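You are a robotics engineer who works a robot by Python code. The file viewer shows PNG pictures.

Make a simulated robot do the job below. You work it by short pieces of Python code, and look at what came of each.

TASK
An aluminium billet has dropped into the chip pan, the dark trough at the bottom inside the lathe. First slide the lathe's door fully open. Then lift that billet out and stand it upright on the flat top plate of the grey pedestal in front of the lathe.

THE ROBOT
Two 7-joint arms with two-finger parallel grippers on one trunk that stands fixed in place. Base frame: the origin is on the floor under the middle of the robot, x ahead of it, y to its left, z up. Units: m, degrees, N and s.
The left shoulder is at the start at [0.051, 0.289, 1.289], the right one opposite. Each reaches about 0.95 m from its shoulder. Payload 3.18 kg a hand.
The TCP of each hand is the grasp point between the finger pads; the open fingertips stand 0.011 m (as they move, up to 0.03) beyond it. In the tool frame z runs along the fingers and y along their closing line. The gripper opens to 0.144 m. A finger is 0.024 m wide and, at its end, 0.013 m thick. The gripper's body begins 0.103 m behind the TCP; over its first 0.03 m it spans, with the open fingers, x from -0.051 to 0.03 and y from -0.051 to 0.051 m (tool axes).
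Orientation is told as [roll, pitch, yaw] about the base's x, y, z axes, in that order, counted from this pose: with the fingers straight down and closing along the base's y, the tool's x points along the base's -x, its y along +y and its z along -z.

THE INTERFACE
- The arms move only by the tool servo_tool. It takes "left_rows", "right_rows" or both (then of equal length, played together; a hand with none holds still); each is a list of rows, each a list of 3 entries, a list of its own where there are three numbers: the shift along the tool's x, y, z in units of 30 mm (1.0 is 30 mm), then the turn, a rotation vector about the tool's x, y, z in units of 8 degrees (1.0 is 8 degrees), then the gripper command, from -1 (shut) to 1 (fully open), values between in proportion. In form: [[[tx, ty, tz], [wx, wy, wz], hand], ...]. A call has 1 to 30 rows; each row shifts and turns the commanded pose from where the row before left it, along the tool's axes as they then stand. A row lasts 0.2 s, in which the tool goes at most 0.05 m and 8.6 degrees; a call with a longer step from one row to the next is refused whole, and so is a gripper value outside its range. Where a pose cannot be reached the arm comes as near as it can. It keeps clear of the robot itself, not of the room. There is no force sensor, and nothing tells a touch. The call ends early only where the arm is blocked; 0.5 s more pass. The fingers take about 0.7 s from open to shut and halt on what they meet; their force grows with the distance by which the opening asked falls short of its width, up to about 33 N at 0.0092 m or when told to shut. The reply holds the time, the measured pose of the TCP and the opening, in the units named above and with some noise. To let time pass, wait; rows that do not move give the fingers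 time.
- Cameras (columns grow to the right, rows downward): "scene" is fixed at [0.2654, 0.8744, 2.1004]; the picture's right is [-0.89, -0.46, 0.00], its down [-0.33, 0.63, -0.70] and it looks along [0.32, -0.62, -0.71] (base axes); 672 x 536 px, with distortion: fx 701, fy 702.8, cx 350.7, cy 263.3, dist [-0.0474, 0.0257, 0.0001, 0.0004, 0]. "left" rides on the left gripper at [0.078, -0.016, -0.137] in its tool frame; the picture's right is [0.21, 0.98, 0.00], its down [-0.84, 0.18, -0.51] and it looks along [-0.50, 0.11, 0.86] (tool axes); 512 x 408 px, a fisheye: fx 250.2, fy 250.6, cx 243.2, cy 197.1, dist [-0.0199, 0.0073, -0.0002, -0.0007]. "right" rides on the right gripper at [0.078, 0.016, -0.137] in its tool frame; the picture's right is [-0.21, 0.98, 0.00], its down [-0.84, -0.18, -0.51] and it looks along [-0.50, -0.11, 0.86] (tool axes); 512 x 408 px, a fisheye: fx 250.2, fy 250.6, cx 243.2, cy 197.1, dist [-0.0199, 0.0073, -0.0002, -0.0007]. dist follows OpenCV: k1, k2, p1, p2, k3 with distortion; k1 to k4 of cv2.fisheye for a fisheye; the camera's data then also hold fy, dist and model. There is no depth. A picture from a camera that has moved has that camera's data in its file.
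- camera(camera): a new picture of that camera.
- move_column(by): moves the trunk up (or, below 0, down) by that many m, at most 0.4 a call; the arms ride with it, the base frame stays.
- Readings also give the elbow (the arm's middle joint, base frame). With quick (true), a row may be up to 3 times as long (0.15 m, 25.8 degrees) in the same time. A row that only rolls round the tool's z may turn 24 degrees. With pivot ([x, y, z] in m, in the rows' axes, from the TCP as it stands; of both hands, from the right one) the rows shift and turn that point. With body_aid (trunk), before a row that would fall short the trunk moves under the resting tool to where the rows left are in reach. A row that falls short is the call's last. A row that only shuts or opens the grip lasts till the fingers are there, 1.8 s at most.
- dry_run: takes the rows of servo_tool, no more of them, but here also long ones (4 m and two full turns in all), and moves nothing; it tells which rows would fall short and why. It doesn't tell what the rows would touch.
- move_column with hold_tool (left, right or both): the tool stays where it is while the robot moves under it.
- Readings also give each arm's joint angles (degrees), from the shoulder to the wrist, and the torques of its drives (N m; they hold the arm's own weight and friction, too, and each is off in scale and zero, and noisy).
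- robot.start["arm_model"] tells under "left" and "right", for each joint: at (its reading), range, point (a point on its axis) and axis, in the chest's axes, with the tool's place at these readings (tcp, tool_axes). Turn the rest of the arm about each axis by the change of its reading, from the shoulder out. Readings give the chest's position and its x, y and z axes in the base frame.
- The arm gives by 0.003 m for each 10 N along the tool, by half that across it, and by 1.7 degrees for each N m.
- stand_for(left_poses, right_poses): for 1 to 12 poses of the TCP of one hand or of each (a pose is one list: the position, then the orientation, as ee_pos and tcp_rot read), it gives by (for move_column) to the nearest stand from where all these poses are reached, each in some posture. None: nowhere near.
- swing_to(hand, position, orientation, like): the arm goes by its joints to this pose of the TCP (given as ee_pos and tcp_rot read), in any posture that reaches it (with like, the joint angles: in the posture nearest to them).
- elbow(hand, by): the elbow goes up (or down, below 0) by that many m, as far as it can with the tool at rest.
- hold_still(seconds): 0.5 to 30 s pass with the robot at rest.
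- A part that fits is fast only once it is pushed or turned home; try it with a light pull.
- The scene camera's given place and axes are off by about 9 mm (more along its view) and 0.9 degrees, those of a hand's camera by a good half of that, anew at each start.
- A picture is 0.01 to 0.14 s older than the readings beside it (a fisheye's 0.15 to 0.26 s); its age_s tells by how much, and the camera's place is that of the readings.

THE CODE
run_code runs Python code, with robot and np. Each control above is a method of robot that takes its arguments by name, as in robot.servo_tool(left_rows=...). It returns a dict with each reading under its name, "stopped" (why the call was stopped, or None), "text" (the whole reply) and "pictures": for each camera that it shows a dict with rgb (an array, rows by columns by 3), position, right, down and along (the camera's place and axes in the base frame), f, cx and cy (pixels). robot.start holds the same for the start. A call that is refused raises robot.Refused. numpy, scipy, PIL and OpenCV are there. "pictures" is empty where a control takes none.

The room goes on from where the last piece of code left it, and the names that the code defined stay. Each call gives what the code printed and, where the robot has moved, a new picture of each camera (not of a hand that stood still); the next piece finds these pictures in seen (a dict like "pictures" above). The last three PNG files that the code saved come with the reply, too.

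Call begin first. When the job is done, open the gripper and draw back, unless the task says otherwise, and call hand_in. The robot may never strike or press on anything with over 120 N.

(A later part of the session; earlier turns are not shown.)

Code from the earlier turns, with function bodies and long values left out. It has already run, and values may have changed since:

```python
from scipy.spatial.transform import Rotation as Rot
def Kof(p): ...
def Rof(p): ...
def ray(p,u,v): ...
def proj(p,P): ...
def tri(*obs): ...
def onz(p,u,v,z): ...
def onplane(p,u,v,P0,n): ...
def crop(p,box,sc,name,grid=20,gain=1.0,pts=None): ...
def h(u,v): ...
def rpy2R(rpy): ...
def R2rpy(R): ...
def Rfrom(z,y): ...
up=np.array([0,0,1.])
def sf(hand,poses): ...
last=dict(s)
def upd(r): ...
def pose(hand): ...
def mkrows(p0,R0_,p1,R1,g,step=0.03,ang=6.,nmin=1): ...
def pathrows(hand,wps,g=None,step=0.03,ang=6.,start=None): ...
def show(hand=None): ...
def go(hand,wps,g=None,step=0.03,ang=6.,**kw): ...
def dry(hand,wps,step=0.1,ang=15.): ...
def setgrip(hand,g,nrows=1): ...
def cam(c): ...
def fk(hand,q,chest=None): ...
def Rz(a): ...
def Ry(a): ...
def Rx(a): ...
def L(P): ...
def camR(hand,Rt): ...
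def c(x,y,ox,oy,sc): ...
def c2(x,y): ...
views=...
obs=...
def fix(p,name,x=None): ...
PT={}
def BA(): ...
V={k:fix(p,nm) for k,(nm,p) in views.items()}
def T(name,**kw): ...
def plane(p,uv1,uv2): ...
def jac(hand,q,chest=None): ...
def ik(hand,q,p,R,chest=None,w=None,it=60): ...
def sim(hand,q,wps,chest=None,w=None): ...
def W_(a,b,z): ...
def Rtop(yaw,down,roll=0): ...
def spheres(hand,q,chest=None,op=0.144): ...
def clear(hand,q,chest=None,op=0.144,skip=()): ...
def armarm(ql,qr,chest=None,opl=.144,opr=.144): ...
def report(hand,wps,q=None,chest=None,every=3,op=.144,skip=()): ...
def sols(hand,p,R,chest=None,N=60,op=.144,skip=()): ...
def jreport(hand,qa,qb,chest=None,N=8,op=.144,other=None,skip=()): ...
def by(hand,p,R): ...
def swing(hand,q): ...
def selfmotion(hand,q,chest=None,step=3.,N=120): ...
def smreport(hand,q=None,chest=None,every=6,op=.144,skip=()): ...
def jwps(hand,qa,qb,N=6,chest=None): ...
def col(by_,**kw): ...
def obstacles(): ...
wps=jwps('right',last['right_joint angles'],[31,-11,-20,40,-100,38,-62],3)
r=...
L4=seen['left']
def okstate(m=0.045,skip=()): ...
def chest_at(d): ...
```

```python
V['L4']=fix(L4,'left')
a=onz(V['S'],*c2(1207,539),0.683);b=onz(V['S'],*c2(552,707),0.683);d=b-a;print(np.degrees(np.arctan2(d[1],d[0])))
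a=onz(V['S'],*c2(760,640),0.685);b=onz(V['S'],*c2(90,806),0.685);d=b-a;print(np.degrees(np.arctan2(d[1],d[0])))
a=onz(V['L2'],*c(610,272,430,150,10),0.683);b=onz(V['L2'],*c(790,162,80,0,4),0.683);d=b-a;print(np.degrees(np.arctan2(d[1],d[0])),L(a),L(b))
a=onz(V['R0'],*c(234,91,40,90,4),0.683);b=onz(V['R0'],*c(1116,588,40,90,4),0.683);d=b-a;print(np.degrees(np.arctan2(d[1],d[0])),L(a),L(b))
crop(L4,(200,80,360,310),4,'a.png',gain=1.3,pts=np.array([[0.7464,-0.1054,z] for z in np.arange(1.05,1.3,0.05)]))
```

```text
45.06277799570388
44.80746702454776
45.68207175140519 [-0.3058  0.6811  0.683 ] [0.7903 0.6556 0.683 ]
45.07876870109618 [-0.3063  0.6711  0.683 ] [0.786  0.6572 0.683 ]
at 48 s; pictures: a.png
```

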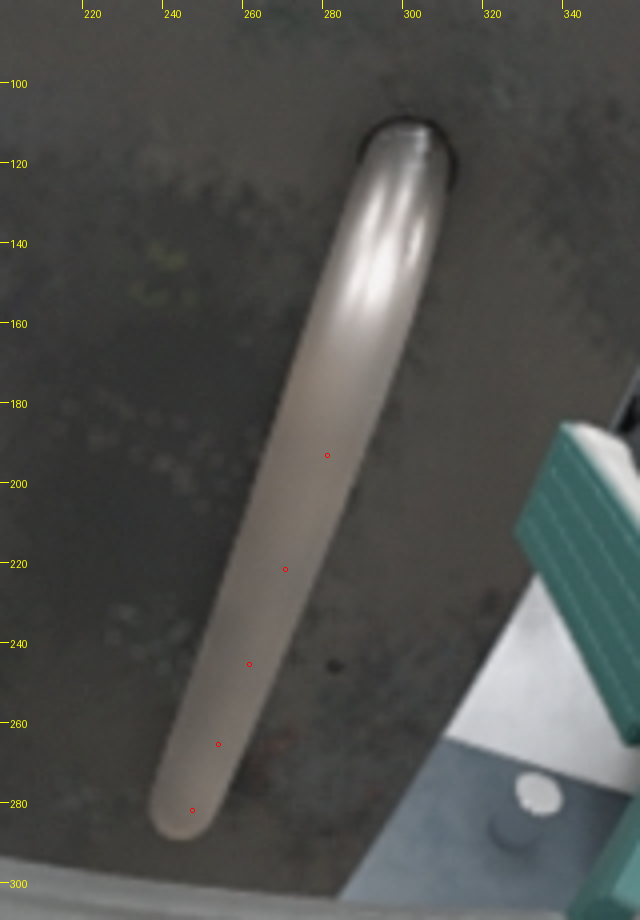

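```python
views['L4']=('left',L4)
obs['dscr1']['L4']=(362,42);obs['dscr2']['L4']=c(335,667,200,80,4);obs['billet']['L4']=c(539,793,200,80,4)
obs['billet']['L2']=c(432,220,340,0,4);obs['railend']['L2']=c(610,272,430,150,10);obs['scr2']['L2']=c(479,553,340,0,4)
BA();V={k:fix(p,nm) for k,(nm,p) in views.items()}
pls=[plane(V['S'],c(225,450,300,60,4),c(225,720,300,60,4)),plane(V['L3'],c(117,800,120,0,4),c(124,1070,120,0,4)),plane(V['R0'],c(982,720,40,90,4),c(1015,890,40,90,4)),plane(V['L1'],c2(190,205),c2(125,305)),plane(V['L4'],c(334,400,200,80,4),c(192,780,200,80,4))]
z=1.2;A=np.array([m[:2] for m,_ in pls]);b=np.array([d-m[2]*z for m,d in pls]);xy=np.linalg.lstsq(A,b,rcond=None)[0];print(z,xy,L([*xy,z]),A@xy-b)
H=np.array([*xy,1.21]);ed=np.array([1,1,0])/2**.5
Rg=Rtop(-25,-5)
q=report('left',[(H-Rg[:,2]*0.09,Rg),(H+Rg[:,2]*0.005,Rg)],op=0.08,every=4)
```

```text
scene [ 0.0124 -0.0094 -0.0033] [0.1584 0.0061 0.3341]
left [0.0052 0.0037 0.0013] [-0.0179  0.0108 -0.0011]
right [0.0015 0.0014 0.0073] [ 0.0913  0.2587 -0.0855]
A [0.7088 0.3025 1.1615] [0.7183 0.2792 1.1615] [0.1, 0.7, 0.2, 0.2, 0.2]
B [0.6039 0.4072 1.1616] [0.7165 0.131  1.1616] [0.2, 0.7, 0.5, 0.2, 0.5]
C [0.8145 0.4062 1.1592] [0.8664 0.2789 1.1592] [0.2, 0.2, 1.3, 1.2]
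D [0.7085 0.5113 1.1622] [0.864  0.1297 1.1622] [0.1, 0.2, 0.5, 0.7]
billet [ 0.7954 -0.6352  0.7165] [0.1247 1.0103 0.7165] [0.4, 0.1, 0.2, 1.2, 0.4, 1.8, 1.5]
scr1 [ 0.4431 -0.5177  1.4459] [-0.0451  0.68    1.4459] [0.4, 0.3, 0.2]
scr2 [ 0.446  -0.5203  0.7196] [-0.0448  0.6839  0.7196] [0.6, 0.2, 0.8, 0.4, 0.9]
dscr1 [ 0.7668 -0.1948  1.467 ] [0.4121 0.6753 1.467 ] [0.6, 0.4, 0.6]
dscr2 [ 0.77   -0.1982  1.0865] [0.4121 0.68   1.0865] [0.9, 0.8, 2.7, 0.2]
tool [ 0.7945 -0.5965  1.0639] [0.1512 0.9819 1.0639] [0.3, 0.5, 1.2, 0.1]
foot1 [0.7044 0.1575 0.0004] [0.6138 0.3798 0.0004] [0.1, 0.6, 0.4]
foot2 [ 0.4594  0.4055 -0.016 ] [ 0.612   0.0312 -0.016 ] [0.3, 0.3, 0.1]
estop [0.5561 0.4919 1.0788] [0.7415 0.037  1.0788] [0.1, 0.4, 0.2]
railend [ 0.2518 -0.6973  0.6754] [-0.3074  0.6747  0.6754] [0.4, 0.2, 0.8, 0.6, 1.2]
opcorner [ 0.4703 -0.4968  0.6802] [-0.011   0.684   0.6802] [0.2, 0.2, 0.6, 0.5]
1.2 [ 0.7461 -0.1058] [0.4595 0.5972 1.2   ] [ 0.0003 -0.0006 -0.0006  0.0014  0.0013]
[ 146   28 -115  112   44  -48  -63] err0.000 elb [ 0.52 -0.1   1.38] [(0.095, 'handle', 'finger'), (0.186, 'door', 'finger')] (0.437, 'upper', 'upper')
[ 133   20 -112  114   32  -70  -46] err0.000 elb [ 0.53 -0.01  1.33] [(0.066, 'handle', 'finger'), (0.146, 'door', 'finger')] (0.359, 'wrist', 'upper')
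[ 125   11 -114  102   26  -72  -42] err0.000 elb [0.52 0.05 1.3 ] [(0.025, 'handle', 'finger'), (0.082, 'door', 'finger')] (0.328, 'wrist', 'upper')
[ 124    6 -115   91   23  -64  -44] err0.000 elb [0.5  0.07 1.29] [(0.011, 'handle', 'finger'), (0.038, 'door', 'finger')] (0.341, 'wrist', 'fore')
at 48 s; pictures: none, as the robot has not moved
```

```python
r=go('left',[(H-Rg[:,2]*0.08,Rg)],g=0.3,step=0.02);show('left')
L5=cam('left');V['L5']=fix(L5,'left')
crop(V['L5'],(100,0,400,330),3,'a.png',gain=1.2,pts=np.array([[*H[:2],z] for z in np.arange(1.11,1.3,0.025)]))
```

```text
left pos [0.6725, -0.0742, 1.2021] rot [-178.9, 85.4, -23.9] open 0.0943 
  q [125.2, 13.9, -111.7, 110.2, 28.4, -77.9, -42.1] 
  tq [20.52, 1.71, 9.75, -4.98, -1.25, -0.74, -0.01] elbow [0.3993, 0.3479, 1.2943]
t 49.8 chest [0.0574, -0.0002, 1.1386] [0.9921, 0.0, -0.1256] travel [-0.217, 0.153] stopped None
at 50 s; pictures: scene, left, a.png
```

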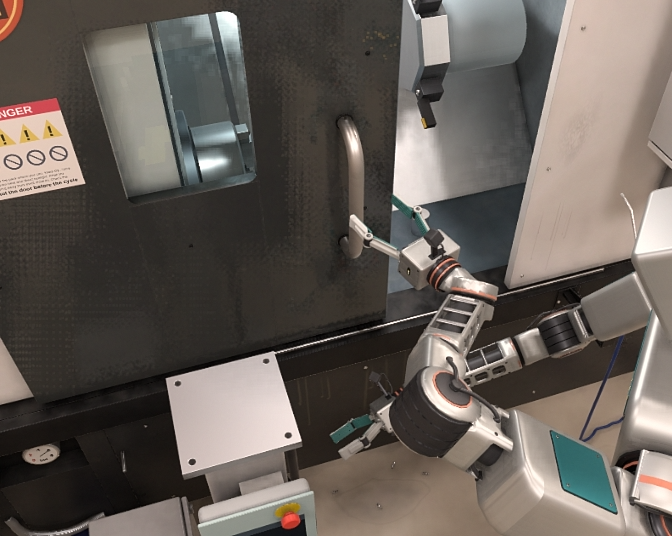

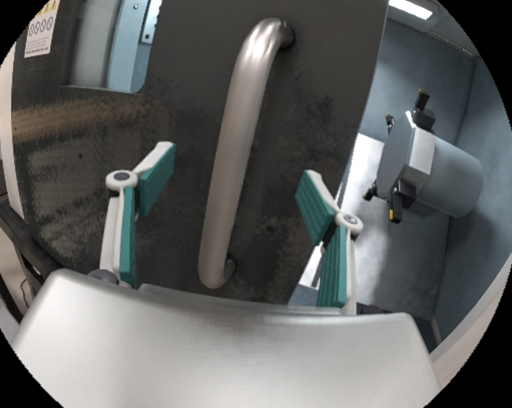

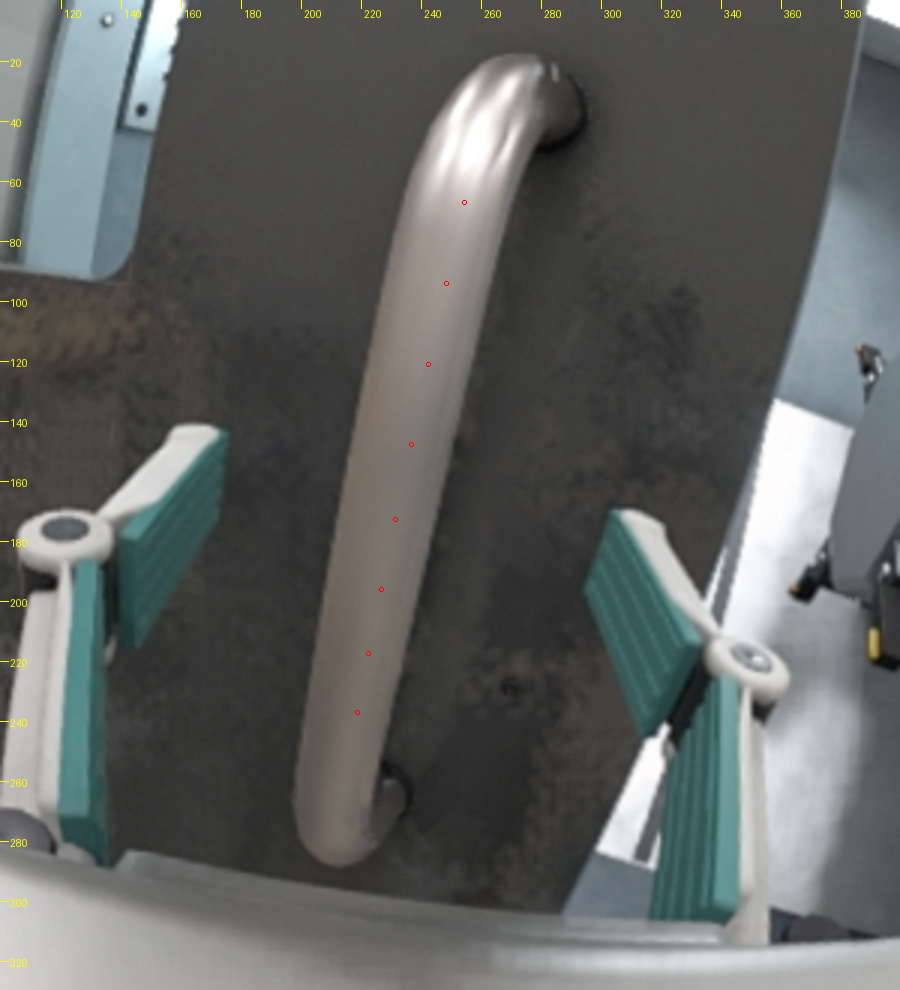

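```python
Hg=H+0.002*ed
r=go('left',[(Hg,Rg)],step=0.015);show('left')
if not r['stopped']:
    setgrip('left',-1);show('left')
```

```text
left pos [0.7493, -0.1034, 1.2102] rot [177.2, 85.1, -27.8] open 0.0943 
  q [123.4, 7.2, -113.6, 91.9, 23.2, -63.9, -45.0] 
  tq [22.62, 2.25, 9.64, -5.72, -1.17, -0.71, -0.06] elbow [0.4094, 0.3042, 1.2814]
t 51.5 chest [0.0573, 0.0008, 1.1373] [0.9917, 0.0, -0.1287] travel [-0.217, 0.153] stopped None
left pos [0.7494, -0.1039, 1.2099] rot [178.6, 85.0, -26.3] open 0.0279 
  q [123.4, 7.3, -113.6, 91.8, 22.9, -63.8, -45.1] 
  tq [22.94, 4.76, 9.47, -5.97, -1.05, -0.98, -0.01] elbow [0.4074, 0.3041, 1.2859]
t 52.5 chest [0.0572, 0.0006, 1.1373] [0.9917, 0.0, -0.1286] travel [-0.217, 0.153] stopped None
at 52 s; pictures: scene, left
```

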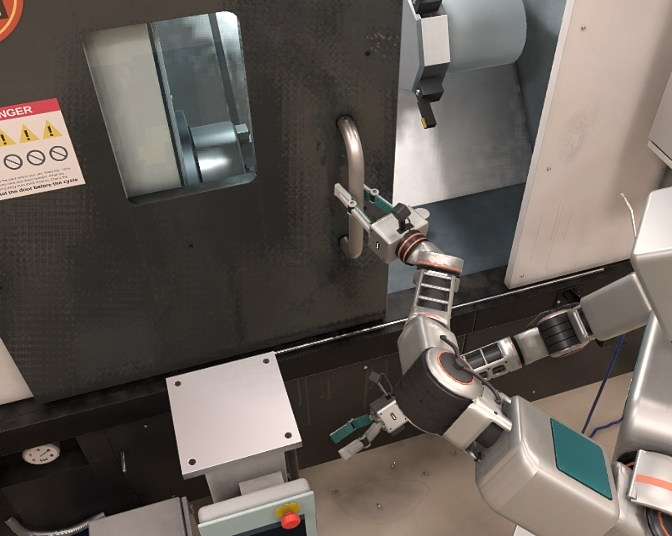

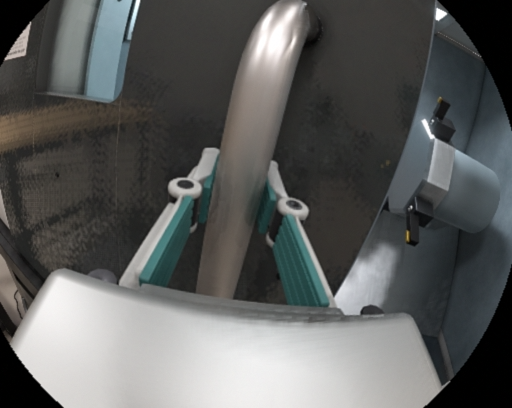

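```python
def slide(d,step=0.01,R1=None):
    p,R=pose('left')
    r=go('left',[(p+d*ed,R if R1 is None else R1)],step=step,ang=2.)
    p1,_=pose('left');print('moved',round((p1-p)@ed,4),'total',round((p1-Hg)@ed,4),'n',round((p1-Hg)@np.array([1,-1,0])/2**.5,4),'z',p1[2]);show('left')
    return r
door_e=0.35
slide(0.08)
```

```text
moved 0.0721 total 0.0738 n 0.0003 z 1.2091
left pos [0.7999, -0.0524, 1.2091] rot [-179.8, 85.1, -25.1] open 0.0279 
  q [122.2, 12.2, -116.2, 86.7, 14.2, -52.2, -45.4] 
  tq [25.73, 10.0, 8.38, -11.02, -0.78, -2.3, 0.0] elbow [0.4098, 0.339, 1.2759]
t 54.8 chest [0.0565, -0.001, 1.137] [0.9918, 0.0001, -0.1276] travel [-0.217, 0.153] stopped None
at 55 s; pictures: scene, left
```

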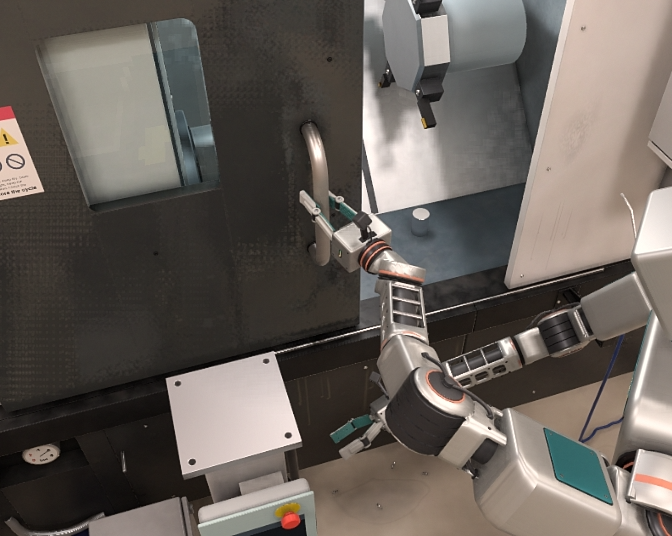

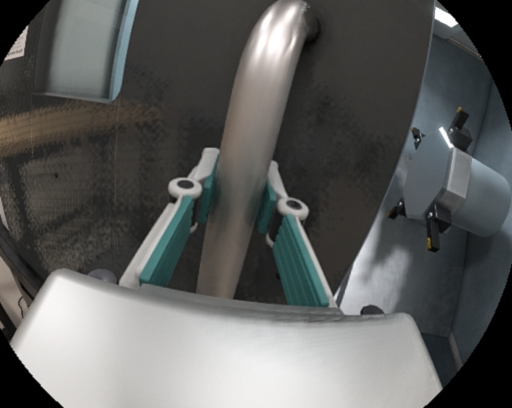

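```python
p,R=pose('left');door_e=0.6
q=report('left',[(p+0.17*ed,Rtop(-8,-5))],op=.03,skip=('handle',),every=2)
slide(0.17,step=0.012,R1=Rtop(-8,-5))
```

```text
[ 122   12 -117   85   15  -52  -46] err0.000 elb [0.53 0.05 1.27] [(0.071, 'door', 'finger'), (0.143, 'ped', 'upper')] (0.38, 'wrist', 'fore')
[ 121   12 -118   80   16  -52  -47] err0.000 elb [0.53 0.05 1.27] [(0.053, 'door', 'finger'), (0.14, 'ped', 'upper')] (0.387, 'wrist', 'cam')
[ 120   11 -119   75   18  -51  -48] err0.000 elb [0.53 0.05 1.26] [(0.049, 'door', 'finger'), (0.127, 'pedcol', 'body')] (0.387, 'wrist', 'cam')
[ 119   10 -121   68   19  -49  -49] err0.000 elb [0.53 0.06 1.26] [(0.049, 'door', 'finger'), (0.108, 'pedcol', 'body')] (0.389, 'wrist', 'cam')
[ 119    9 -121   64   20  -48  -50] err0.000 elb [0.52 0.07 1.25] [(0.048, 'door', 'finger'), (0.1, 'pedcol', 'body')] (0.391, 'wrist', 'cam')
moved 0.1718 total 0.2456 n 0.002 z 1.2099
left pos [0.9225, 0.0679, 1.2099] rot [179.6, 84.9, -9.2] open 0.0285 
  q [118.2, 9.5, -120.8, 63.9, 18.6, -47.0, -50.2] 
  tq [28.82, 9.11, 6.98, -11.62, -0.54, -2.68, -0.04] elbow [0.4205, 0.3233, 1.2485]
t 58.3 chest [0.0568, -0.0011, 1.1367] [0.9917, 0.0001, -0.1283] travel [-0.217, 0.153] stopped None
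at 58 s; pictures: scene, left
```

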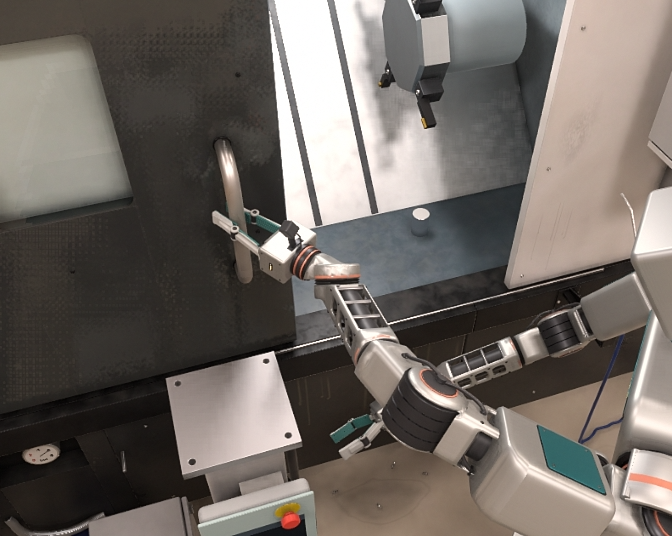

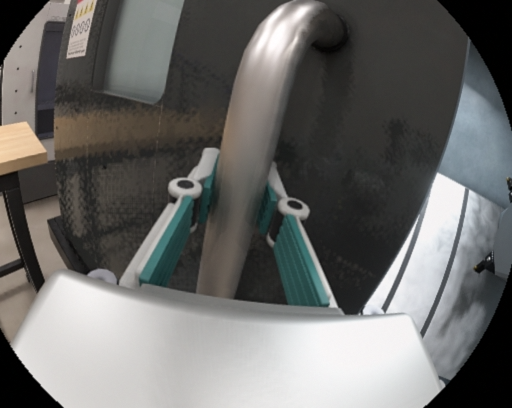

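```python
door_e=0.6
smreport('right',every=8)
def colsim(hand,q,d0,d1,ride=False,op=.144,skip=()):
    P,R,_,_=jac(hand,q,chest_at(d0));p=P[7]
    for d in np.arange(d0,d1+1e-6,0.02):
        ch=chest_at(d);q,er=ik(hand,q,p-(d-d0)*up*ride,R,ch)
        print('%.2f'%d,np.round(q).astype(int),'%.3f'%er,np.round(L(jac(hand,q,ch)[0][3]),2),clear(hand,q,ch,op,skip)[:2])
    return q
sm=selfmotion('right',last['right_joint angles']);qi=min(sm,key=lambda q:jac('right',q)[0][3][2])
print('hold');colsim('right',qi,0.153,0.30)
print('ride');colsim('right',qi,0.153,0.30,True)
print('left');colsim('left',last['left_joint angles'],0.153,0.30,op=.03,skip=('handle',));
```

```text
[  74   -5 -146   49   97   45 -143] [ 0.4  -0.24  0.97] [(0.072, 'nozzle', 'upper'), (0.094, 'gun', 'upper')]
[  69    1 -129   49   85   35 -143] [ 0.39 -0.27  0.95] [(0.063, 'nozzle', 'upper'), (0.081, 'gun', 'upper')]
[  64    4 -113   49   70   27 -140] [ 0.37 -0.29  0.92] [(0.058, 'nozzle', 'upper'), (0.068, 'gun', 'upper')]
[  59    6 -100   49   54   21 -132] [ 0.36 -0.29  0.9 ] [(0.056, 'gun', 'upper'), (0.056, 'nozzle', 'upper')]
[  54    6  -90   49   36   17 -121] [ 0.34 -0.3   0.89] [(0.048, 'gun', 'upper'), (0.055, 'nozzle', 'upper')]
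[  51    6  -83   49   17   15 -108] [ 0.33 -0.29  0.87] [(0.043, 'gun', 'upper'), (0.054, 'nozzle', 'upper')]
[ 49   5 -76  49  -1  14 -95] [ 0.32 -0.29  0.86] [(0.04, 'gun', 'upper'), (0.055, 'nozzle', 'upper')]
[ 46   4 -70  49 -20  15 -82] [ 0.31 -0.29  0.86] [(0.038, 'gun', 'upper'), (0.057, 'nozzle', 'upper')]
[ 43   3 -63  49 -40  16 -70] [ 0.3  -0.28  0.85] [(0.037, 'gun', 'upper'), (0.06, 'nozzle', 'upper')]
[ 40   1 -54  49 -59  20 -60] [ 0.29 -0.27  0.84] [(0.038, 'gun', 'upper'), (0.065, 'nozzle', 'upper')]
[ 37  -2 -43  49 -78  25 -54] [ 0.27 -0.26  0.83] [(0.042, 'gun', 'upper'), (0.073, 'nozzle', 'upper')]
[ 33  -6 -30  49 -96  32 -54] [ 0.26 -0.23  0.82] [(0.051, 'gun', 'upper'), (0.084, 'nozzle', 'upper')]
[  31  -12  -16   49 -112   40  -57] [ 0.24 -0.2   0.82] [(0.065, 'gun', 'upper'), (0.094, 'nozzle', 'upper')]
[  30  -19   -1   49 -126   48  -62] [ 0.24 -0.17  0.83] [(0.079, 'gun', 'upper'), (0.099, 'nozzle', 'upper')]
[  30  -23    9   49 -135   53  -67] [ 0.24 -0.15  0.83] [(0.086, 'gun', 'upper'), (0.102, 'nozzle', 'upper')]
hold
0.15 [  32  -10  -21   49 -106   37  -55] 0.000 [0.03 0.33 0.82] [(0.061, 'gun', 'upper'), (0.091, 'nozzle', 'upper')]
0.17 [  31   -8  -24   58 -113   36  -44] 0.000 [0.02 0.33 0.79] [(0.051, 'gun', 'upper'), (0.086, 'nozzle', 'upper')]
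0.19 [  32   -6  -26   65 -120   36  -34] 0.000 [0.01 0.34 0.76] [(0.041, 'gun', 'upper'), (0.081, 'nozzle', 'upper')]
0.21 [  33   -5  -27   72 -127   38  -26] 0.000 [0.   0.34 0.74] [(0.037, 'gun', 'upper'), (0.077, 'nozzle', 'upper')]
0.23 [  34   -4  -28   78 -133   40  -20] 0.000 [0.   0.35 0.71] [(0.035, 'gun', 'upper'), (0.074, 'nozzle', 'upper')]
0.25 [  35   -4  -28   83 -139   43  -15] 0.000 [0.   0.35 0.69] [(0.029, 'gun', 'upper'), (0.071, 'nozzle', 'upper')]
0.27 [  37   -4  -28   89 -145   46  -11] 0.000 [0.   0.35 0.66] [(0.028, 'gun', 'upper'), (0.068, 'nozzle', 'upper')]
0.29 [  39   -4  -28   93 -149   49   -8] 0.000 [0.01 0.35 0.64] [(0.026, 'gun', 'upper'), (0.065, 'nozzle', 'upper')]
ride
0.15 [  32  -10  -21   49 -106   37  -55] 0.000 [0.03 0.33 0.82] [(0.061, 'gun', 'upper'), (0.091, 'nozzle', 'upper')]
0.17 [  32   -9  -22   52 -108   37  -52] 0.000 [0.03 0.33 0.79] [(0.054, 'gun', 'upper'), (0.088, 'nozzle', 'upper')]
0.19 [  33   -9  -23   55 -110   36  -50] 0.000 [0.02 0.33 0.77] [(0.046, 'gun', 'upper'), (0.084, 'nozzle', 'upper')]
0.21 [  34   -8  -23   58 -112   36  -48] 0.000 [0.02 0.33 0.74] [(0.043, 'gun', 'upper'), (0.08, 'nozzle', 'upper')]
0.23 [  34   -8  -24   61 -113   36  -46] 0.000 [0.02 0.33 0.72] [(0.038, 'gun', 'upper'), (0.077, 'nozzle', 'upper')]
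0.25 [  35   -7  -24   64 -115   36  -44] 0.000 [0.02 0.34 0.69] [(0.032, 'gun', 'upper'), (0.072, 'nozzle', 'upper')]
0.27 [  37   -7  -24   66 -117   36  -42] 0.000 [0.01 0.34 0.67] [(0.031, 'gun', 'upper'), (0.068, 'nozzle', 'upper')]
0.29 [  38   -7  -24   69 -119   36  -41] 0.000 [0.01 0.34 0.64] [(0.026, 'gun', 'upper'), (0.065, 'nozzle', 'upper')]
left
0.15 [ 118   10 -121   64   19  -47  -50] 0.000 [0.53 0.06 1.25] [(0.048, 'door', 'finger'), (0.099, 'ped', 'fore')]
0.17 [ 123   11 -120   66   21  -48  -52] 0.000 [0.53 0.06 1.24] [(0.048, 'door', 'finger'), (0.097, 'ped', 'fore')]
0.19 [ 128   11 -119   69   24  -48  -54] 0.000 [0.54 0.06 1.24] [(0.048, 'door', 'finger'), (0.094, 'ped', 'fore')]
0.21 [ 133   12 -119   70   27  -49  -57] 0.000 [0.55 0.06 1.23] [(0.048, 'door', 'finger'), (0.091, 'ped', 'fore')]
0.23 [ 138   13 -118   72   30  -49  -59] 0.000 [0.55 0.06 1.22] [(0.048, 'door', 'finger'), (0.089, 'ped', 'fore')]
0.25 [ 143   14 -117   73   33  -49  -61] 0.000 [0.56 0.06 1.21] [(0.048, 'door', 'finger'), (0.087, 'ped', 'fore')]
0.27 [ 148   14 -117   74   36  -50  -64] 0.000 [0.56 0.06 1.2 ] [(0.048, 'door', 'finger'), (0.084, 'ped', 'upper')]
0.29 [ 153   15 -116   75   39  -50  -66] 0.000 [0.56 0.06 1.19] [(0.048, 'door', 'finger'), (0.078, 'ped', 'upper')]
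at 58 s; pictures: none, as the robot has not moved
```

```python
door_e=0.75
Bp=PT['billet']-[0,0,0.028]
for d in [0.22,0.27]:
  ch=chest_at(d)
  for yaw,dn in [(-50,30),(-60,30),(-55,45)]:
    print('pick',d,yaw,dn)
    for o in sols('right',Bp,Rtop(yaw,dn),ch,N=40,op=.1,skip=('pan',)):
        if o[2][0]>0.02: print('  ',np.round(o[0]).astype(int),np.round(L(o[1]),2),o[2])
door_e=0.6
```

```text
pick 0.22 -50 30
   [  54    3   29   64  -30  -51 -134] [0.03 0.48 0.79] (0.023, 'gun', 'upper')
   [  68  -11   63   64  -50  -32 -161] [0.11 0.46 0.85] (0.05, 'gun', 'upper')
   [ 82 -14  91  64 -57 -16 172] [0.15 0.47 0.92] (0.06, 'gun', 'upper')
   [ 94 -11 115  64 -12  -5 101] [0.16 0.5  0.98] (0.065, 'gun', 'upper')
   [ 98  -9 123  64  37  -6  46] [0.15 0.51 1.  ] (0.064, 'nozzle', 'upper')
   [ 54   3  29  64 123  52  19] [0.03 0.48 0.79] (0.022, 'gun', 'upper')
   [ 68 -11  65  64 114  31   1] [0.12 0.46 0.85] (0.051, 'gun', 'upper')
   [  97  -10  120   64 -158    6 -124] [0.16 0.51 0.99] (0.065, 'nozzle', 'upper')
   [ 100   -8  128   64 -133    9 -157] [0.15 0.52 1.01] (0.063, 'nozzle', 'upper')
   [ 108    1  147   64 -124   21  169] [0.12 0.55 1.05] (0.055, 'nozzle', 'upper')
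pick 0.22 -60 30
   [  61   -2   38   56  -53  -51 -119] [0.07 0.48 0.82] (0.037, 'gun', 'upper')
   [  68   -8   56   56  -70  -41 -126] [0.11 0.47 0.85] (0.048, 'gun', 'upper')
   [  92  -11  110   56 -159  -14  -99] [0.15 0.5  0.96] (0.063, 'gun', 'upper')
   [105   0 146  56 114 -25 -38] [0.13 0.55 1.03] (0.056, 'nozzle', 'upper')
   [67 -7 54 56 90 42 33] [0.1  0.47 0.85] (0.048, 'gun', 'upper')
   [ 79 -12  82  56  69  26  38] [0.14 0.48 0.9 ] (0.057, 'gun', 'upper')
   [ 91 -11 108  56  20  14  70] [0.15 0.5  0.96] (0.063, 'gun', 'upper')
   [ 95 -10 117  56  -7  13  90] [0.15 0.51 0.98] (0.064, 'gun', 'upper')
   [ 99  -7 129  56 -44  16 115] [0.15 0.52 1.  ] (0.062, 'nozzle', 'upper')
   [104  -2 142  56 -73  23 128] [0.13 0.54 1.03] (0.058, 'nozzle', 'upper')
pick 0.22 -55 45
   [  67    0   44   56  -33  -64 -138] [0.08 0.51 0.85] (0.04, 'gun', 'upper')
   [  93   -8  101   56  -86  -31 -161] [0.14 0.52 0.97] (0.062, 'gun', 'upper')
   [  99   -6  115   56 -105  -23 -159] [0.14 0.53 1.01] (0.06, 'nozzle', 'upper')
   [ 107    0  136   56 -154  -14 -134] [0.12 0.55 1.05] (0.055, 'nozzle', 'upper')
   [ 68  -1  45  56 112  63   7] [0.08 0.51 0.86] (0.041, 'gun', 'upper')
   [80 -7 74 56 96 47  2] [0.13 0.5  0.91] (0.054, 'gun', 'upper')
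   [103  -4 124  56  49  19  18] [0.14 0.54 1.02] (0.058, 'nozzle', 'upper')
   [110   4 147  56 -20  14  68] [0.11 0.57 1.07] (0.05, 'nozzle', 'upper')
pick 0.27 -50 30
   [  62   -4   38   77  -27  -56 -149] [0.08 0.47 0.75] (0.027, 'gun', 'upper')
   [ 85 -18  79  77 -42 -31 172] [0.18 0.46 0.85] (0.036, 'gun', 'upper')
   [ 93 -19  92  77 -41 -24 156] [0.19 0.47 0.89] (0.036, 'gun', 'upper')
   [107 -16 113  77 -20 -14 112] [0.2  0.49 0.96] (0.036, 'gun', 'upper')
   [115 -11 128  77  20 -13  58] [0.19 0.52 1.01] (0.036, 'gun', 'upper')
   [119  -8 135  77  36 -15  38] [0.18 0.53 1.03] (0.036, 'gun', 'upper')
   [123  -3 144  77  49 -21  17] [0.15 0.55 1.05] (0.036, 'gun', 'upper')
   [ 60  -1  33  77 124  59   5] [0.06 0.47 0.74] (0.024, 'gun', 'upper')
   [ 72 -13  56  77 121  45  -9] [0.14 0.46 0.79] (0.036, 'gun', 'upper')
   [105 -17 111  77 149  14 -70] [0.2  0.49 0.95] (0.036, 'gun', 'upper')
pick 0.27 -60 30
   [ 108  -15  117   71 -158   -5 -112] [0.2  0.5  0.97] (0.036, 'gun', 'upper')
   [ 67  -6  39  71 105  58  18] [0.1  0.48 0.77] (0.03, 'gun', 'upper')
   [ 75 -13  57  71  98  44  14] [0.15 0.46 0.8 ] (0.036, 'gun', 'upper')
   [110 -14 120  70  -6   5  88] [0.2  0.5  0.98] (0.036, 'gun', 'upper')
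   [118  -8 137  71 -81  15 144] [0.17 0.53 1.02] (0.036, 'gun', 'upper')
pick 0.27 -55 45
   [ 125   -1  140   69 -157   -9 -141] [0.15 0.56 1.06] (0.036, 'gun', 'upper')
   [ 69   3  32  69 119  80   0] [0.07 0.52 0.78] (0.023, 'gun', 'upper')
   [ 80  -9  57  69 106  65  -8] [0.14 0.5  0.83] (0.036, 'gun', 'upper')
   [100 -14  94  69  91  40 -13] [0.19 0.51 0.93] (0.036, 'gun', 'upper')
   [121  -6 131  69  55  13   5] [0.16 0.55 1.04] (0.036, 'gun', 'upper')
   [127   2 147  69 -25   9  72] [0.13 0.57 1.08] (0.036, 'gun', 'upper')
at 58 s; pictures: none, as the robot has not moved
```

```python
p,R=pose('right');print(L(p),R[:,2])
for tgt,Rt in [(W_(0.60,0.50,0.86),Rtop(50,5,-10)),(W_(0.58,0.56,0.86),Rtop(40,5,-10))]:
    q=report('right',[(tgt,Rt)],every=4)
    sm=selfmotion('right',q);qi=min(sm,key=lambda q:jac('right',q)[0][3][2])
    print('hold');colsim('right',q,0.153,0.28)
```

```text
[0.5569 0.3915 0.6308] [ 0.5314  0.7992 -0.2807]
[ 41   3 -56  52 -60  17 -59] err0.000 elb [0.01 0.41 0.84] [(0.035, 'gun', 'upper'), (0.06, 'nozzle', 'upper')] (0.374, 'wrist', 'cam')
[ 47   9 -62  61 -65   9 -57] err0.000 elb [0.01 0.45 0.86] [(0.029, 'gun', 'upper'), (0.043, 'nozzle', 'upper')] (0.305, 'wrist', 'cam')
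[ 53  12 -66  66 -69   5 -58] err0.000 elb [0.01 0.48 0.89] [(0.034, 'gun', 'upper'), (0.034, 'nozzle', 'upper')] (0.245, 'wrist', 'cam')
[ 57  13 -63  67 -75   6 -67] err0.000 elb [0.01 0.5  0.91] [(0.031, 'nozzle', 'upper'), (0.041, 'gun', 'upper')] (0.194, 'wrist', 'cam')
[ 57  13 -61  67 -76   8 -71] err0.000 elb [0.02 0.5  0.91] [(0.032, 'nozzle', 'upper'), (0.043, 'gun', 'upper')] (0.183, 'wrist', 'cam')
hold
0.15 [ 57  13 -61  67 -76   8 -71] 0.000 [0.02 0.5  0.91] [(0.033, 'nozzle', 'upper'), (0.045, 'gun', 'upper')]
0.17 [ 71  19 -81  73 -71  -6 -51] 0.000 [0.02 0.55 0.95] [(0.028, 'nozzle', 'upper'), (0.054, 'gun', 'upper')]
0.19 [ 82  21 -91  78 -56 -13 -54] 0.000 [0.03 0.58 0.97] [(0.024, 'nozzle', 'upper'), (0.039, 'panel', 'upper')]
0.21 [ 89  23 -96  82 -46 -17 -57] 0.000 [0.03 0.59 0.97] [(0.024, 'nozzle', 'upper'), (0.025, 'panel', 'upper')]
0.23 [  96   24 -100   86  -38  -20  -59] 0.000 [0.04 0.61 0.98] [(0.014, 'panel', 'upper'), (0.026, 'nozzle', 'upper')]
0.25 [ 103   25 -102   90  -32  -23  -61] 0.000 [0.04 0.62 0.98] [(0.006, 'panel', 'upper'), (0.028, 'nozzle', 'upper')]
0.27 [ 109   26 -104   94  -26  -25  -63] 0.000 [0.05 0.63 0.98] [(0.0, 'panel', 'upper'), (0.024, 'gun', 'upper')]
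[ 41   4 -57  53 -60  16 -57] err0.000 elb [0.01 0.41 0.84] [(0.033, 'gun', 'upper'), (0.058, 'nozzle', 'upper')] (0.374, 'wrist', 'cam')
[ 50  12 -70  63 -63   1 -46] err0.000 elb [0.   0.47 0.88] [(0.028, 'gun', 'upper'), (0.034, 'nozzle', 'upper')] (0.308, 'wrist', 'cam')
[ 62  18 -84  69 -56 -12 -47] err0.000 elb [0.01 0.52 0.93] [(0.022, 'nozzle', 'upper'), (0.045, 'gun', 'upper')] (0.254, 'wrist', 'cam')
[ 70  20 -88  70 -55 -17 -53] err0.000 elb [0.01 0.55 0.97] [(0.019, 'nozzle', 'upper'), (0.037, 'door', 'finger')] (0.213, 'wrist', 'cam')
[ 71  21 -88  70 -56 -17 -54] err0.000 elb [0.01 0.55 0.98] [(0.018, 'nozzle', 'upper'), (0.027, 'door', 'finger')] (0.205, 'wrist', 'cam')
hold
0.15 [ 71  21 -88  70 -56 -17 -54] 0.000 [0.01 0.55 0.98] [(0.019, 'nozzle', 'upper'), (0.026, 'door', 'finger')]
0.17 [ 77  23 -91  76 -45 -21 -61] 0.000 [0.01 0.57 0.98] [(0.019, 'nozzle', 'upper'), (0.026, 'door', 'finger')]
0.19 [ 83  25 -94  80 -36 -24 -65] 0.000 [0.01 0.59 0.98] [(0.017, 'nozzle', 'upper'), (0.022, 'panel', 'upper')]
0.21 [ 89  26 -96  85 -29 -26 -67] 0.000 [0.01 0.6  0.97] [(0.008, 'panel', 'upper'), (0.016, 'nozzle', 'upper')]
0.23 [ 95  28 -98  89 -23 -29 -70] 0.000 [0.02 0.62 0.97] [(-0.005, 'panel', 'upper'), (0.017, 'nozzle', 'upper')]
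0.25 [100  29 -99  93 -18 -31 -72] 0.000 [0.02 0.63 0.97] [(-0.015, 'panel', 'upper'), (0.019, 'nozzle', 'upper')]
0.27 [ 106   30 -100   96  -13  -33  -74] 0.000 [0.02 0.64 0.96] [(-0.024, 'panel', 'upper'), (0.018, 'gun', 'upper')]
at 58 s; pictures: none, as the robot has not moved
```

```python
sm=selfmotion('right',last['right_joint angles']);qA=min(sm,key=lambda q:jac('right',q)[0][3][2]);print(qA)
path=[qA,[42,-18,0,62,-110,65,-55],[48,-19,10,75,-60,70,-45],[50,-20,15,85,20,60,-30],[54,-19,22,88,100,65,0]]
wps=[]
for a,b in zip(path[:-1],path[1:]): wps+=jwps('right',a,b,3)
for p,R in wps: print(L(p),L(R[:,2]),L(R[:,0]))
q=report('right',wps,q=qA,every=4)
colsim('right',q,0.153,0.28);
```

```text
[  31.5252   -9.9716  -21.0169   48.6105 -105.8319   36.9901  -55.2125]
[0.5902 0.4086 0.7377] [ 0.9629 -0.2501 -0.101 ] [0.2567 0.7349 0.6277]
[0.6025 0.426  0.8442] [ 0.9522 -0.2948  0.0804] [0.1894 0.776  0.6016]
[0.5955 0.4427 0.946 ] [ 0.9072 -0.3351  0.2544] [0.1357 0.8054 0.577 ]
[0.5565 0.4819 1.0615] [ 0.7868 -0.2667  0.5566] [0.0467 0.9249 0.3772]
[0.4902 0.5258 1.161 ] [ 0.5748 -0.1724  0.7999] [0.047  0.9829 0.178 ]
[0.4026 0.5709 1.2362] [ 0.2939 -0.0643  0.9536] [0.1291 0.9913 0.0271]
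[0.3073 0.641  1.2634] [-0.0333  0.1885  0.9815] [ 0.3611  0.918  -0.1641]
[0.2279 0.7118 1.2486] [-0.2915  0.4472  0.8456] [ 0.6375  0.7499 -0.1768]
[0.1795 0.7746 1.2058] [-0.4214  0.6778  0.6026] [0.8492 0.528  0.    ]
[0.1601 0.8309 1.1337] [-0.4461  0.8525  0.2726] [0.8514 0.3103 0.4228]
[0.1818 0.8674 1.0628] [-0.3046  0.9511 -0.0511] [0.5543 0.2206 0.8025]
[0.2372 0.8802 1.014 ] [-0.0274  0.9581 -0.285 ] [0.079  0.2863 0.9548]
[  32  -10  -21   50 -105   38  -55] err0.000 elb [0.03 0.33 0.82] [(0.059, 'gun', 'upper'), (0.09, 'nozzle', 'upper')] (0.377, 'wrist', 'cam')
[  36  -10  -19   53 -101   43  -54] err0.000 elb [0.04 0.34 0.83] [(0.063, 'gun', 'upper'), (0.089, 'nozzle', 'upper')] (0.294, 'wrist', 'finger')
[ 39 -10 -17  57 -98  48 -53] err0.000 elb [0.05 0.36 0.84] [(0.065, 'gun', 'upper'), (0.087, 'nozzle', 'upper')] (0.212, 'wrist', 'finger')
[ 41 -10 -15  61 -94  53 -53] err0.000 elb [0.06 0.37 0.85] [(0.067, 'gun', 'upper'), (0.085, 'nozzle', 'upper')] (0.138, 'wrist', 'finger')
[ 43 -11 -11  64 -89  57 -53] err0.000 elb [0.07 0.37 0.86] [(0.07, 'gun', 'upper'), (0.085, 'nozzle', 'upper')] (0.064, 'wrist', 'finger')
[ 44 -13  -5  66 -82  60 -52] err0.000 elb [0.08 0.36 0.87] [(0.077, 'gun', 'upper'), (0.088, 'nozzle', 'upper')] (0.024, 'wrist', 'finger')
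[ 45 -15   0  69 -75  65 -51] err0.000 elb [0.09 0.36 0.87] [(0.08, 'gun', 'upper'), (0.09, 'nozzle', 'upper')] (0.051, 'body', 'finger')
[ 46 -17   6  72 -68  68 -48] err0.000 elb [0.1  0.36 0.88] [(0.084, 'gun', 'upper'), (0.091, 'nozzle', 'upper')] (0.028, 'body', 'finger')
[ 48 -20  11  75 -61  70 -45] err0.000 elb [0.11 0.35 0.89] [(0.09, 'gun', 'upper'), (0.092, 'nozzle', 'upper')] (0.078, 'body', 'finger')
[ 49 -23  17  76 -53  72 -39] err0.000 elb [0.12 0.34 0.9 ] [(0.095, 'nozzle', 'upper'), (0.096, 'gun', 'upper')] (0.126, 'body', 'finger')
[ 50 -23  17  78 -37  68 -35] err0.000 elb [0.13 0.34 0.9 ] [(0.095, 'nozzle', 'upper'), (0.097, 'gun', 'upper')] (0.184, 'body', 'finger')
[ 50 -23  18  80 -22  66 -32] err0.000 elb [0.13 0.34 0.91] [(0.095, 'nozzle', 'upper'), (0.097, 'gun', 'upper')] (0.228, 'wrist', 'wrist')
[ 51 -23  18  82  -6  62 -29] err0.000 elb [0.13 0.34 0.91] [(0.094, 'nozzle', 'upper'), (0.097, 'gun', 'upper')] (0.23, 'wrist', 'wrist')
[ 51 -23  19  84  10  59 -26] err0.000 elb [0.13 0.34 0.91] [(0.094, 'nozzle', 'upper'), (0.098, 'gun', 'upper')] (0.234, 'wrist', 'wrist')
[ 52 -23  20  84  24  60 -22] err0.000 elb [0.13 0.35 0.91] [(0.094, 'nozzle', 'upper'), (0.098, 'gun', 'upper')] (0.237, 'wrist', 'wrist')
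[ 53 -23  21  85  39  58 -17] err0.000 elb [0.13 0.35 0.92] [(0.076, 'turret', 'finger'), (0.094, 'nozzle', 'upper')] (0.246, 'wrist', 'wrist')
[ 54 -23  22  86  52  59 -13] err0.000 elb [0.13 0.35 0.92] [(0.062, 'turret', 'finger'), (0.093, 'nozzle', 'upper')] (0.249, 'wrist', 'wrist')
[ 54 -23  24  87  67  59  -9] err0.000 elb [0.13 0.35 0.92] [(0.063, 'turret', 'finger'), (0.093, 'nozzle', 'upper')] (0.26, 'wrist', 'wrist')
[ 55 -23  25  87  81  60  -6] err0.000 elb [0.14 0.36 0.93] [(0.072, 'turret', 'finger'), (0.093, 'nozzle', 'upper')] (0.264, 'wrist', 'wrist')
[ 56 -23  27  88  95  60  -2] err0.000 elb [0.14 0.36 0.93] [(0.058, 'turret', 'finger'), (0.092, 'nozzle', 'upper')] (0.275, 'wrist', 'wrist')
[ 56 -23  28  88  99  60  -1] err0.000 elb [0.14 0.36 0.93] [(0.057, 'turret', 'finger'), (0.092, 'nozzle', 'upper')] (0.279, 'wrist', 'wrist')
0.15 [ 56 -23  28  88  99  60  -1] 0.000 [0.14 0.36 0.93] [(0.056, 'turret', 'finger'), (0.093, 'nozzle', 'upper')]
0.17 [ 59 -23  26  91  99  63  -5] 0.000 [0.15 0.37 0.91] [(0.056, 'turret', 'finger'), (0.089, 'nozzle', 'upper')]
0.19 [ 63 -23  25  93  99  67  -9] 0.000 [0.16 0.38 0.9 ] [(0.056, 'turret', 'finger'), (0.081, 'gun', 'upper')]
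0.21 [ 66 -23  24  96  99  70 -12] 0.000 [0.17 0.39 0.88] [(0.056, 'turret', 'finger'), (0.069, 'gun', 'upper')]
0.23 [ 70 -23  23  98  98  73 -16] 0.000 [0.18 0.39 0.87] [(0.056, 'turret', 'finger'), (0.059, 'gun', 'upper')]
0.25 [ 74 -23  23  99  98  76 -19] 0.000 [0.19 0.4  0.85] [(0.047, 'gun', 'upper'), (0.056, 'turret', 'finger')]
0.27 [ 79 -23  22 101  97  79 -23] 0.000 [0.2  0.41 0.84] [(0.034, 'gun', 'upper'), (0.056, 'turret', 'finger')]
at 58 s; pictures: none, as the robot has not moved
```

```python
for qB in [[42,-20,5,55,-130,65,-65],[46,-20,5,50,-150,70,-65]]:
    wps=jwps('right',qA,qB,3);print(L(wps[-1][0]))
    q=report('right',wps,q=qA,every=4)
    sm=selfmotion('right',q);q=min(sm,key=lambda q:abs(q[1]+19));
    colsim('right',q,0.153,0.28);
```

```text
[0.608  0.4416 0.8292]
[  33  -10  -21   50 -106   38  -55] err0.000 elb [0.03 0.33 0.82] [(0.059, 'gun', 'upper'), (0.089, 'nozzle', 'upper')] (0.371, 'wrist', 'cam')
[  39   -9  -21   52 -104   44  -56] err0.000 elb [0.05 0.36 0.84] [(0.062, 'gun', 'upper'), (0.084, 'nozzle', 'upper')] (0.289, 'wrist', 'finger')
[  44   -7  -21   55 -102   49  -57] err0.000 elb [0.06 0.38 0.86] [(0.064, 'gun', 'upper'), (0.079, 'nozzle', 'upper')] (0.214, 'wrist', 'finger')
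0.15 [  42  -19    4   55 -129   64  -64] 0.000 [0.1  0.33 0.87] [(0.087, 'gun', 'upper'), (0.095, 'nozzle', 'upper')]
0.17 [  42  -20    2   62 -132   65  -59] 0.000 [0.1  0.33 0.84] [(0.076, 'gun', 'upper'), (0.092, 'nozzle', 'upper')]
0.19 [  43  -20    0   68 -135   67  -54] 0.000 [0.1  0.33 0.81] [(0.07, 'gun', 'upper'), (0.087, 'nozzle', 'upper')]
0.21 [  44  -20   -1   74 -138   68  -49] 0.000 [0.1  0.33 0.79] [(0.06, 'gun', 'upper'), (0.082, 'nozzle', 'upper')]
0.23 [  46  -20   -2   78 -141   69  -45] 0.000 [0.11 0.33 0.77] [(0.051, 'gun', 'upper'), (0.077, 'nozzle', 'upper')]
0.25 [  48  -21   -4   83 -144   71  -42] 0.000 [0.11 0.33 0.74] [(0.046, 'gun', 'upper'), (0.072, 'nozzle', 'upper')]
0.27 [  51  -21   -5   87 -147   73  -38] 0.000 [0.12 0.33 0.72] [(0.034, 'gun', 'upper'), (0.068, 'nozzle', 'upper')]
[0.6068 0.4348 0.769 ]
[  34   -9  -22   49 -107   38  -54] err0.000 elb [0.03 0.34 0.83] [(0.059, 'gun', 'upper'), (0.089, 'nozzle', 'upper')] (0.372, 'wrist', 'cam')
[  44   -6  -28   50 -111   46  -53] err0.000 elb [0.06 0.39 0.86] [(0.063, 'gun', 'upper'), (0.078, 'nozzle', 'upper')] (0.283, 'wrist', 'cam')
[  50   -4  -31   50 -114   51  -50] err0.000 elb [0.07 0.41 0.88] [(0.067, 'gun', 'upper'), (0.073, 'nozzle', 'upper')] (0.244, 'wrist', 'cam')
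0.15 [  46  -19    2   50 -147   69  -64] 0.000 [0.11 0.35 0.88] [(0.089, 'gun', 'upper'), (0.093, 'nozzle', 'upper')]
0.17 [  46  -19    0   58 -150   72  -59] 0.000 [0.11 0.34 0.85] [(0.078, 'gun', 'upper'), (0.09, 'nozzle', 'upper')]
0.19 [  47  -19   -2   64 -153   74  -55] 0.000 [0.11 0.34 0.83] [(0.07, 'gun', 'upper'), (0.087, 'nozzle', 'upper')]
0.21 [  48  -19   -3   70 -155   77  -52] 0.000 [0.11 0.34 0.8 ] [(0.06, 'gun', 'upper'), (0.082, 'nozzle', 'upper')]
0.23 [  50  -19   -5   75 -158   80  -49] 0.000 [0.11 0.35 0.78] [(0.05, 'gun', 'upper'), (0.077, 'nozzle', 'upper')]
0.25 [  52  -19   -6   79 -160   82  -46] 0.000 [0.12 0.35 0.75] [(0.045, 'gun', 'upper'), (0.072, 'nozzle', 'upper')]
0.27 [  54  -19   -7   83 -162   85  -43] 0.000 [0.13 0.36 0.73] [(0.034, 'gun', 'upper'), (0.068, 'nozzle', 'upper')]
at 58 s; pictures: none, as the robot has not moved
```

```python
upd(robot.elbow(hand='right',by=-0.05));show('right')
if not last['stopped']:
    wps=jwps('right',last['right_joint angles'],[42,-20,5,55,-130,65,-65],3)
    r=go('right',wps,step=0.02);show('right')
    if not r['stopped']:
        upd(robot.elbow(hand='right',by=-0.05));show('right')
print(clear('right',last['right_joint angles'])[:3])
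```

```text
right pos [0.6718, 0.1095, 0.6309] rot [-68.3, 40.6, 160.9] open 0.144 
  q [38.4, -0.2, -48.6, 48.5, -69.5, 22.3, -56.6] 
  tq [20.4, -5.29, 2.65, 8.45, 0.65, 0.34, 0.27] elbow [0.2816, -0.2641, 0.83]
t 59.2 chest [0.0567, -0.001, 1.1368] [0.9918, 0.0001, -0.1282] travel [-0.217, 0.153] stopped None
right pos [0.743, 0.1086, 0.8294] rot [-86.3, 48.9, 156.1] open 0.144 
  q [50.8, 3.0, -45.8, 54.6, -67.3, 34.2, -59.3] 
  tq [25.12, -2.9, 4.61, 8.11, 1.06, 0.36, 0.13] elbow [0.3406, -0.2827, 0.8845]
t 62.2 chest [0.0567, -0.001, 1.1368] [0.9918, 0.0001, -0.1281] travel [-0.217, 0.153] stopped None
right pos [0.7438, 0.1094, 0.8294] rot [-86.5, 48.9, 156.0] open 0.144 
  q [46.0, -3.4, -29.4, 54.6, -90.6, 43.8, -56.3] 
  tq [24.05, -5.06, 2.35, 9.38, 1.06, 0.31, 0.24] elbow [0.3242, -0.2507, 0.868]
t 63.3 chest [0.057, -0.001, 1.1361] [0.9916, 0.0001, -0.1296] travel [-0.217, 0.153] stopped None
[(0.058, 'gun', 'upper'), (0.072, 'nozzle', 'upper'), (0.114, 'pedcol', 'finger')]
at 63 s; pictures: scene, right
```

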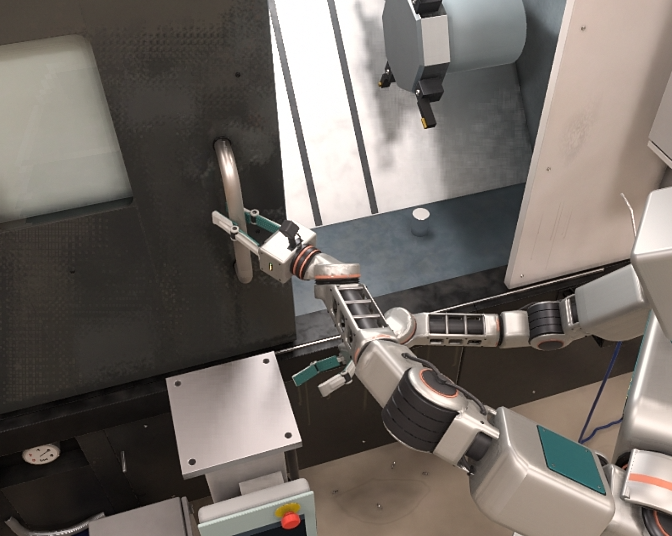

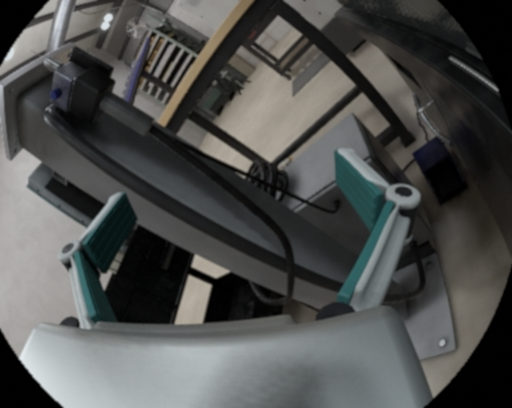

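```python
q=colsim('right',last['right_joint angles'],0.153,0.28)
p,R=pose('right')
for nm,Rt in [('pitch up',Rot.from_rotvec(np.cross(R[:,2],up)/np.linalg.norm(np.cross(R[:,2],up))*np.radians(25)).as_matrix()@R),('pitch down',Rot.from_rotvec(-np.cross(R[:,2],up)/np.linalg.norm(np.cross(R[:,2],up))*np.radians(25)).as_matrix()@R),('yaw left',Rz(25)@R),('roll+',R@Rz(40)),('roll-',R@Rz(-40))]:
    Wp=p-0.25*R[:,2]
    o=sim('right',last['right_joint angles'],[(Wp+0.25*Rt[:,2],Rt)]);print(nm,np.round(o[-1][0]),L(jac('right',o[-1][0])[0][3]))
```

```text
0.15 [ 46  -3 -29  55 -91  44 -56] 0.000 [0.06 0.41 0.87] [(0.059, 'gun', 'upper'), (0.073, 'nozzle', 'upper')]
0.17 [ 48  -1 -32  62 -94  42 -48] 0.000 [0.05 0.42 0.84] [(0.05, 'gun', 'upper'), (0.067, 'nozzle', 'upper')]
0.19 [ 50   1 -33  68 -98  40 -39] 0.000 [0.05 0.43 0.82] [(0.038, 'gun', 'upper'), (0.062, 'nozzle', 'upper')]
0.21 [  52    2  -35   73 -103   39  -31] 0.000 [0.05 0.45 0.8 ] [(0.032, 'gun', 'upper'), (0.058, 'nozzle', 'upper')]
0.23 [  55    4  -36   78 -107   39  -24] 0.000 [0.05 0.46 0.78] [(0.031, 'gun', 'upper'), (0.055, 'nozzle', 'upper')]
0.25 [  58    5  -36   82 -113   39  -17] 0.000 [0.05 0.47 0.76] [(0.024, 'gun', 'upper'), (0.055, 'nozzle', 'upper')]
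0.27 [  61    6  -36   87 -118   40  -10] 0.000 [0.06 0.48 0.74] [(0.023, 'gun', 'upper'), (0.055, 'nozzle', 'upper')]
pitch up [ 44. -10. -16.  54. -74.  57. -84.] [0.0691 0.3749 0.8621]
pitch down [  51.    3.  -46.   54. -113.   43.  -25.] [0.046  0.4458 0.8846]
yaw left [ 49.   0. -38.  54. -87.  69. -68.] [0.05   0.4275 0.875 ]
roll+ [ 46.  -3. -29.  54. -91.  44. -17.] [0.0557 0.4071 0.8672]
roll- [ 46.  -3. -29.  54. -90.  44. -97.] [0.0555 0.4076 0.8673]
at 63 s; pictures: none, as the robot has not moved
```

```python
p,R=pose('right');ax=np.cross(R[:,2],up);ax/=np.linalg.norm(ax)
Rt=Rot.from_rotvec(ax*np.radians(38)).as_matrix()@R;Wp=p-0.25*R[:,2]
tgt=Wp+0.25*Rt[:,2]+[0,0,-0.03]
q=report('right',[(tgt,Rt)]);q=colsim('right',q,0.153,0.28)
r=go('right',[(tgt,Rt)],step=0.02,ang=4);show('right')
if not r['stopped']:
  for i in range(2):
    col(-0.03,hold_tool='both')
    if not okstate(0.04,skip=('handle','door')): break
```

```text
[ 45  -4 -27  55 -87  46 -62] err0.000 elb [0.05 0.4  0.86] [(0.057, 'gun', 'upper'), (0.073, 'nozzle', 'upper')] (0.203, 'wrist', 'finger')
[ 42  -7 -19  54 -78  53 -78] err0.000 elb [0.06 0.38 0.86] [(0.06, 'gun', 'upper'), (0.079, 'nozzle', 'upper')] (0.171, 'wrist', 'finger')
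[ 43 -10 -13  51 -71  63 -92] err0.000 elb [0.07 0.37 0.86] [(0.068, 'gun', 'upper'), (0.084, 'nozzle', 'upper')] (0.134, 'wrist', 'finger')
[  44  -12  -10   48  -67   70 -100] err0.000 elb [0.08 0.37 0.87] [(0.075, 'gun', 'upper'), (0.087, 'nozzle', 'upper')] (0.113, 'wrist', 'finger')
0.15 [  44  -12  -10   48  -67   70 -100] 0.000 [0.08 0.37 0.87] [(0.077, 'gun', 'upper'), (0.088, 'nozzle', 'upper')]
0.17 [ 44 -12 -11  56 -68  66 -94] 0.000 [0.08 0.37 0.84] [(0.064, 'gun', 'upper'), (0.085, 'nozzle', 'upper')]
0.19 [ 44 -12 -12  63 -69  61 -88] 0.000 [0.08 0.37 0.81] [(0.055, 'gun', 'upper'), (0.082, 'nozzle', 'upper')]
0.21 [ 45 -11 -13  69 -70  58 -83] 0.000 [0.08 0.37 0.78] [(0.052, 'gun', 'upper'), (0.079, 'nozzle', 'upper')]
0.23 [ 47 -11 -14  74 -72  54 -78] 0.000 [0.08 0.37 0.75] [(0.042, 'gun', 'upper'), (0.076, 'nozzle', 'upper')]
0.25 [ 49 -11 -15  79 -73  51 -72] 0.000 [0.08 0.38 0.73] [(0.036, 'gun', 'upper'), (0.072, 'nozzle', 'upper')]
0.27 [ 51 -10 -16  84 -75  47 -67] 0.000 [0.08 0.39 0.71] [(0.034, 'gun', 'upper'), (0.068, 'nozzle', 'upper')]
right pos [0.7215, 0.0669, 0.9562] rot [-137.9, 37.7, 119.1] open 0.1437 
  q [43.5, -12.6, -9.6, 47.9, -67.6, 70.5, -100.2] 
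  tq [24.23, -6.25, -0.92, 8.92, 1.18, 0.88, 0.21] elbow [0.3106, -0.204, 0.8663]
t 66.0 chest [0.057, -0.001, 1.1361] [0.9915, 0.0001, -0.1297] travel [-0.217, 0.153] stopped None
col [-0.187, 0.183] [ 0.0705 -0.0002  1.1103] pitch 11.4 None
   left [0.9225, 0.0683, 1.2098] [0.4276, 0.3312, 1.2421] [ 126.   10. -121.   68.   24.  -48.  -53.] [(0.014, 'door', 'finger'), (0.035, 'handle', 'finger')]
   right [0.7227, 0.068, 0.9574] [0.308, -0.2016, 0.8244] [ 44. -13. -10.  59. -70.  64. -92.] [(0.061, 'gun', 'upper'), (0.085, 'nozzle', 'upper')]
col [-0.157, 0.213] [ 0.0903 -0.001   1.0785] pitch 16.8 None
   left [0.9226, 0.0684, 1.2098] [0.4341, 0.3372, 1.2315] [ 135.   12. -120.   72.   28.  -50.  -56.] [(0.013, 'door', 'finger'), (0.034, 'handle', 'finger')]
   right [0.7228, 0.0697, 0.9573] [0.3102, -0.2053, 0.7767] [ 46. -12. -12.  70. -72.  58. -83.] [(0.052, 'gun', 'upper'), (0.078, 'nozzle', 'upper')]
at 68 s; pictures: scene, right
```

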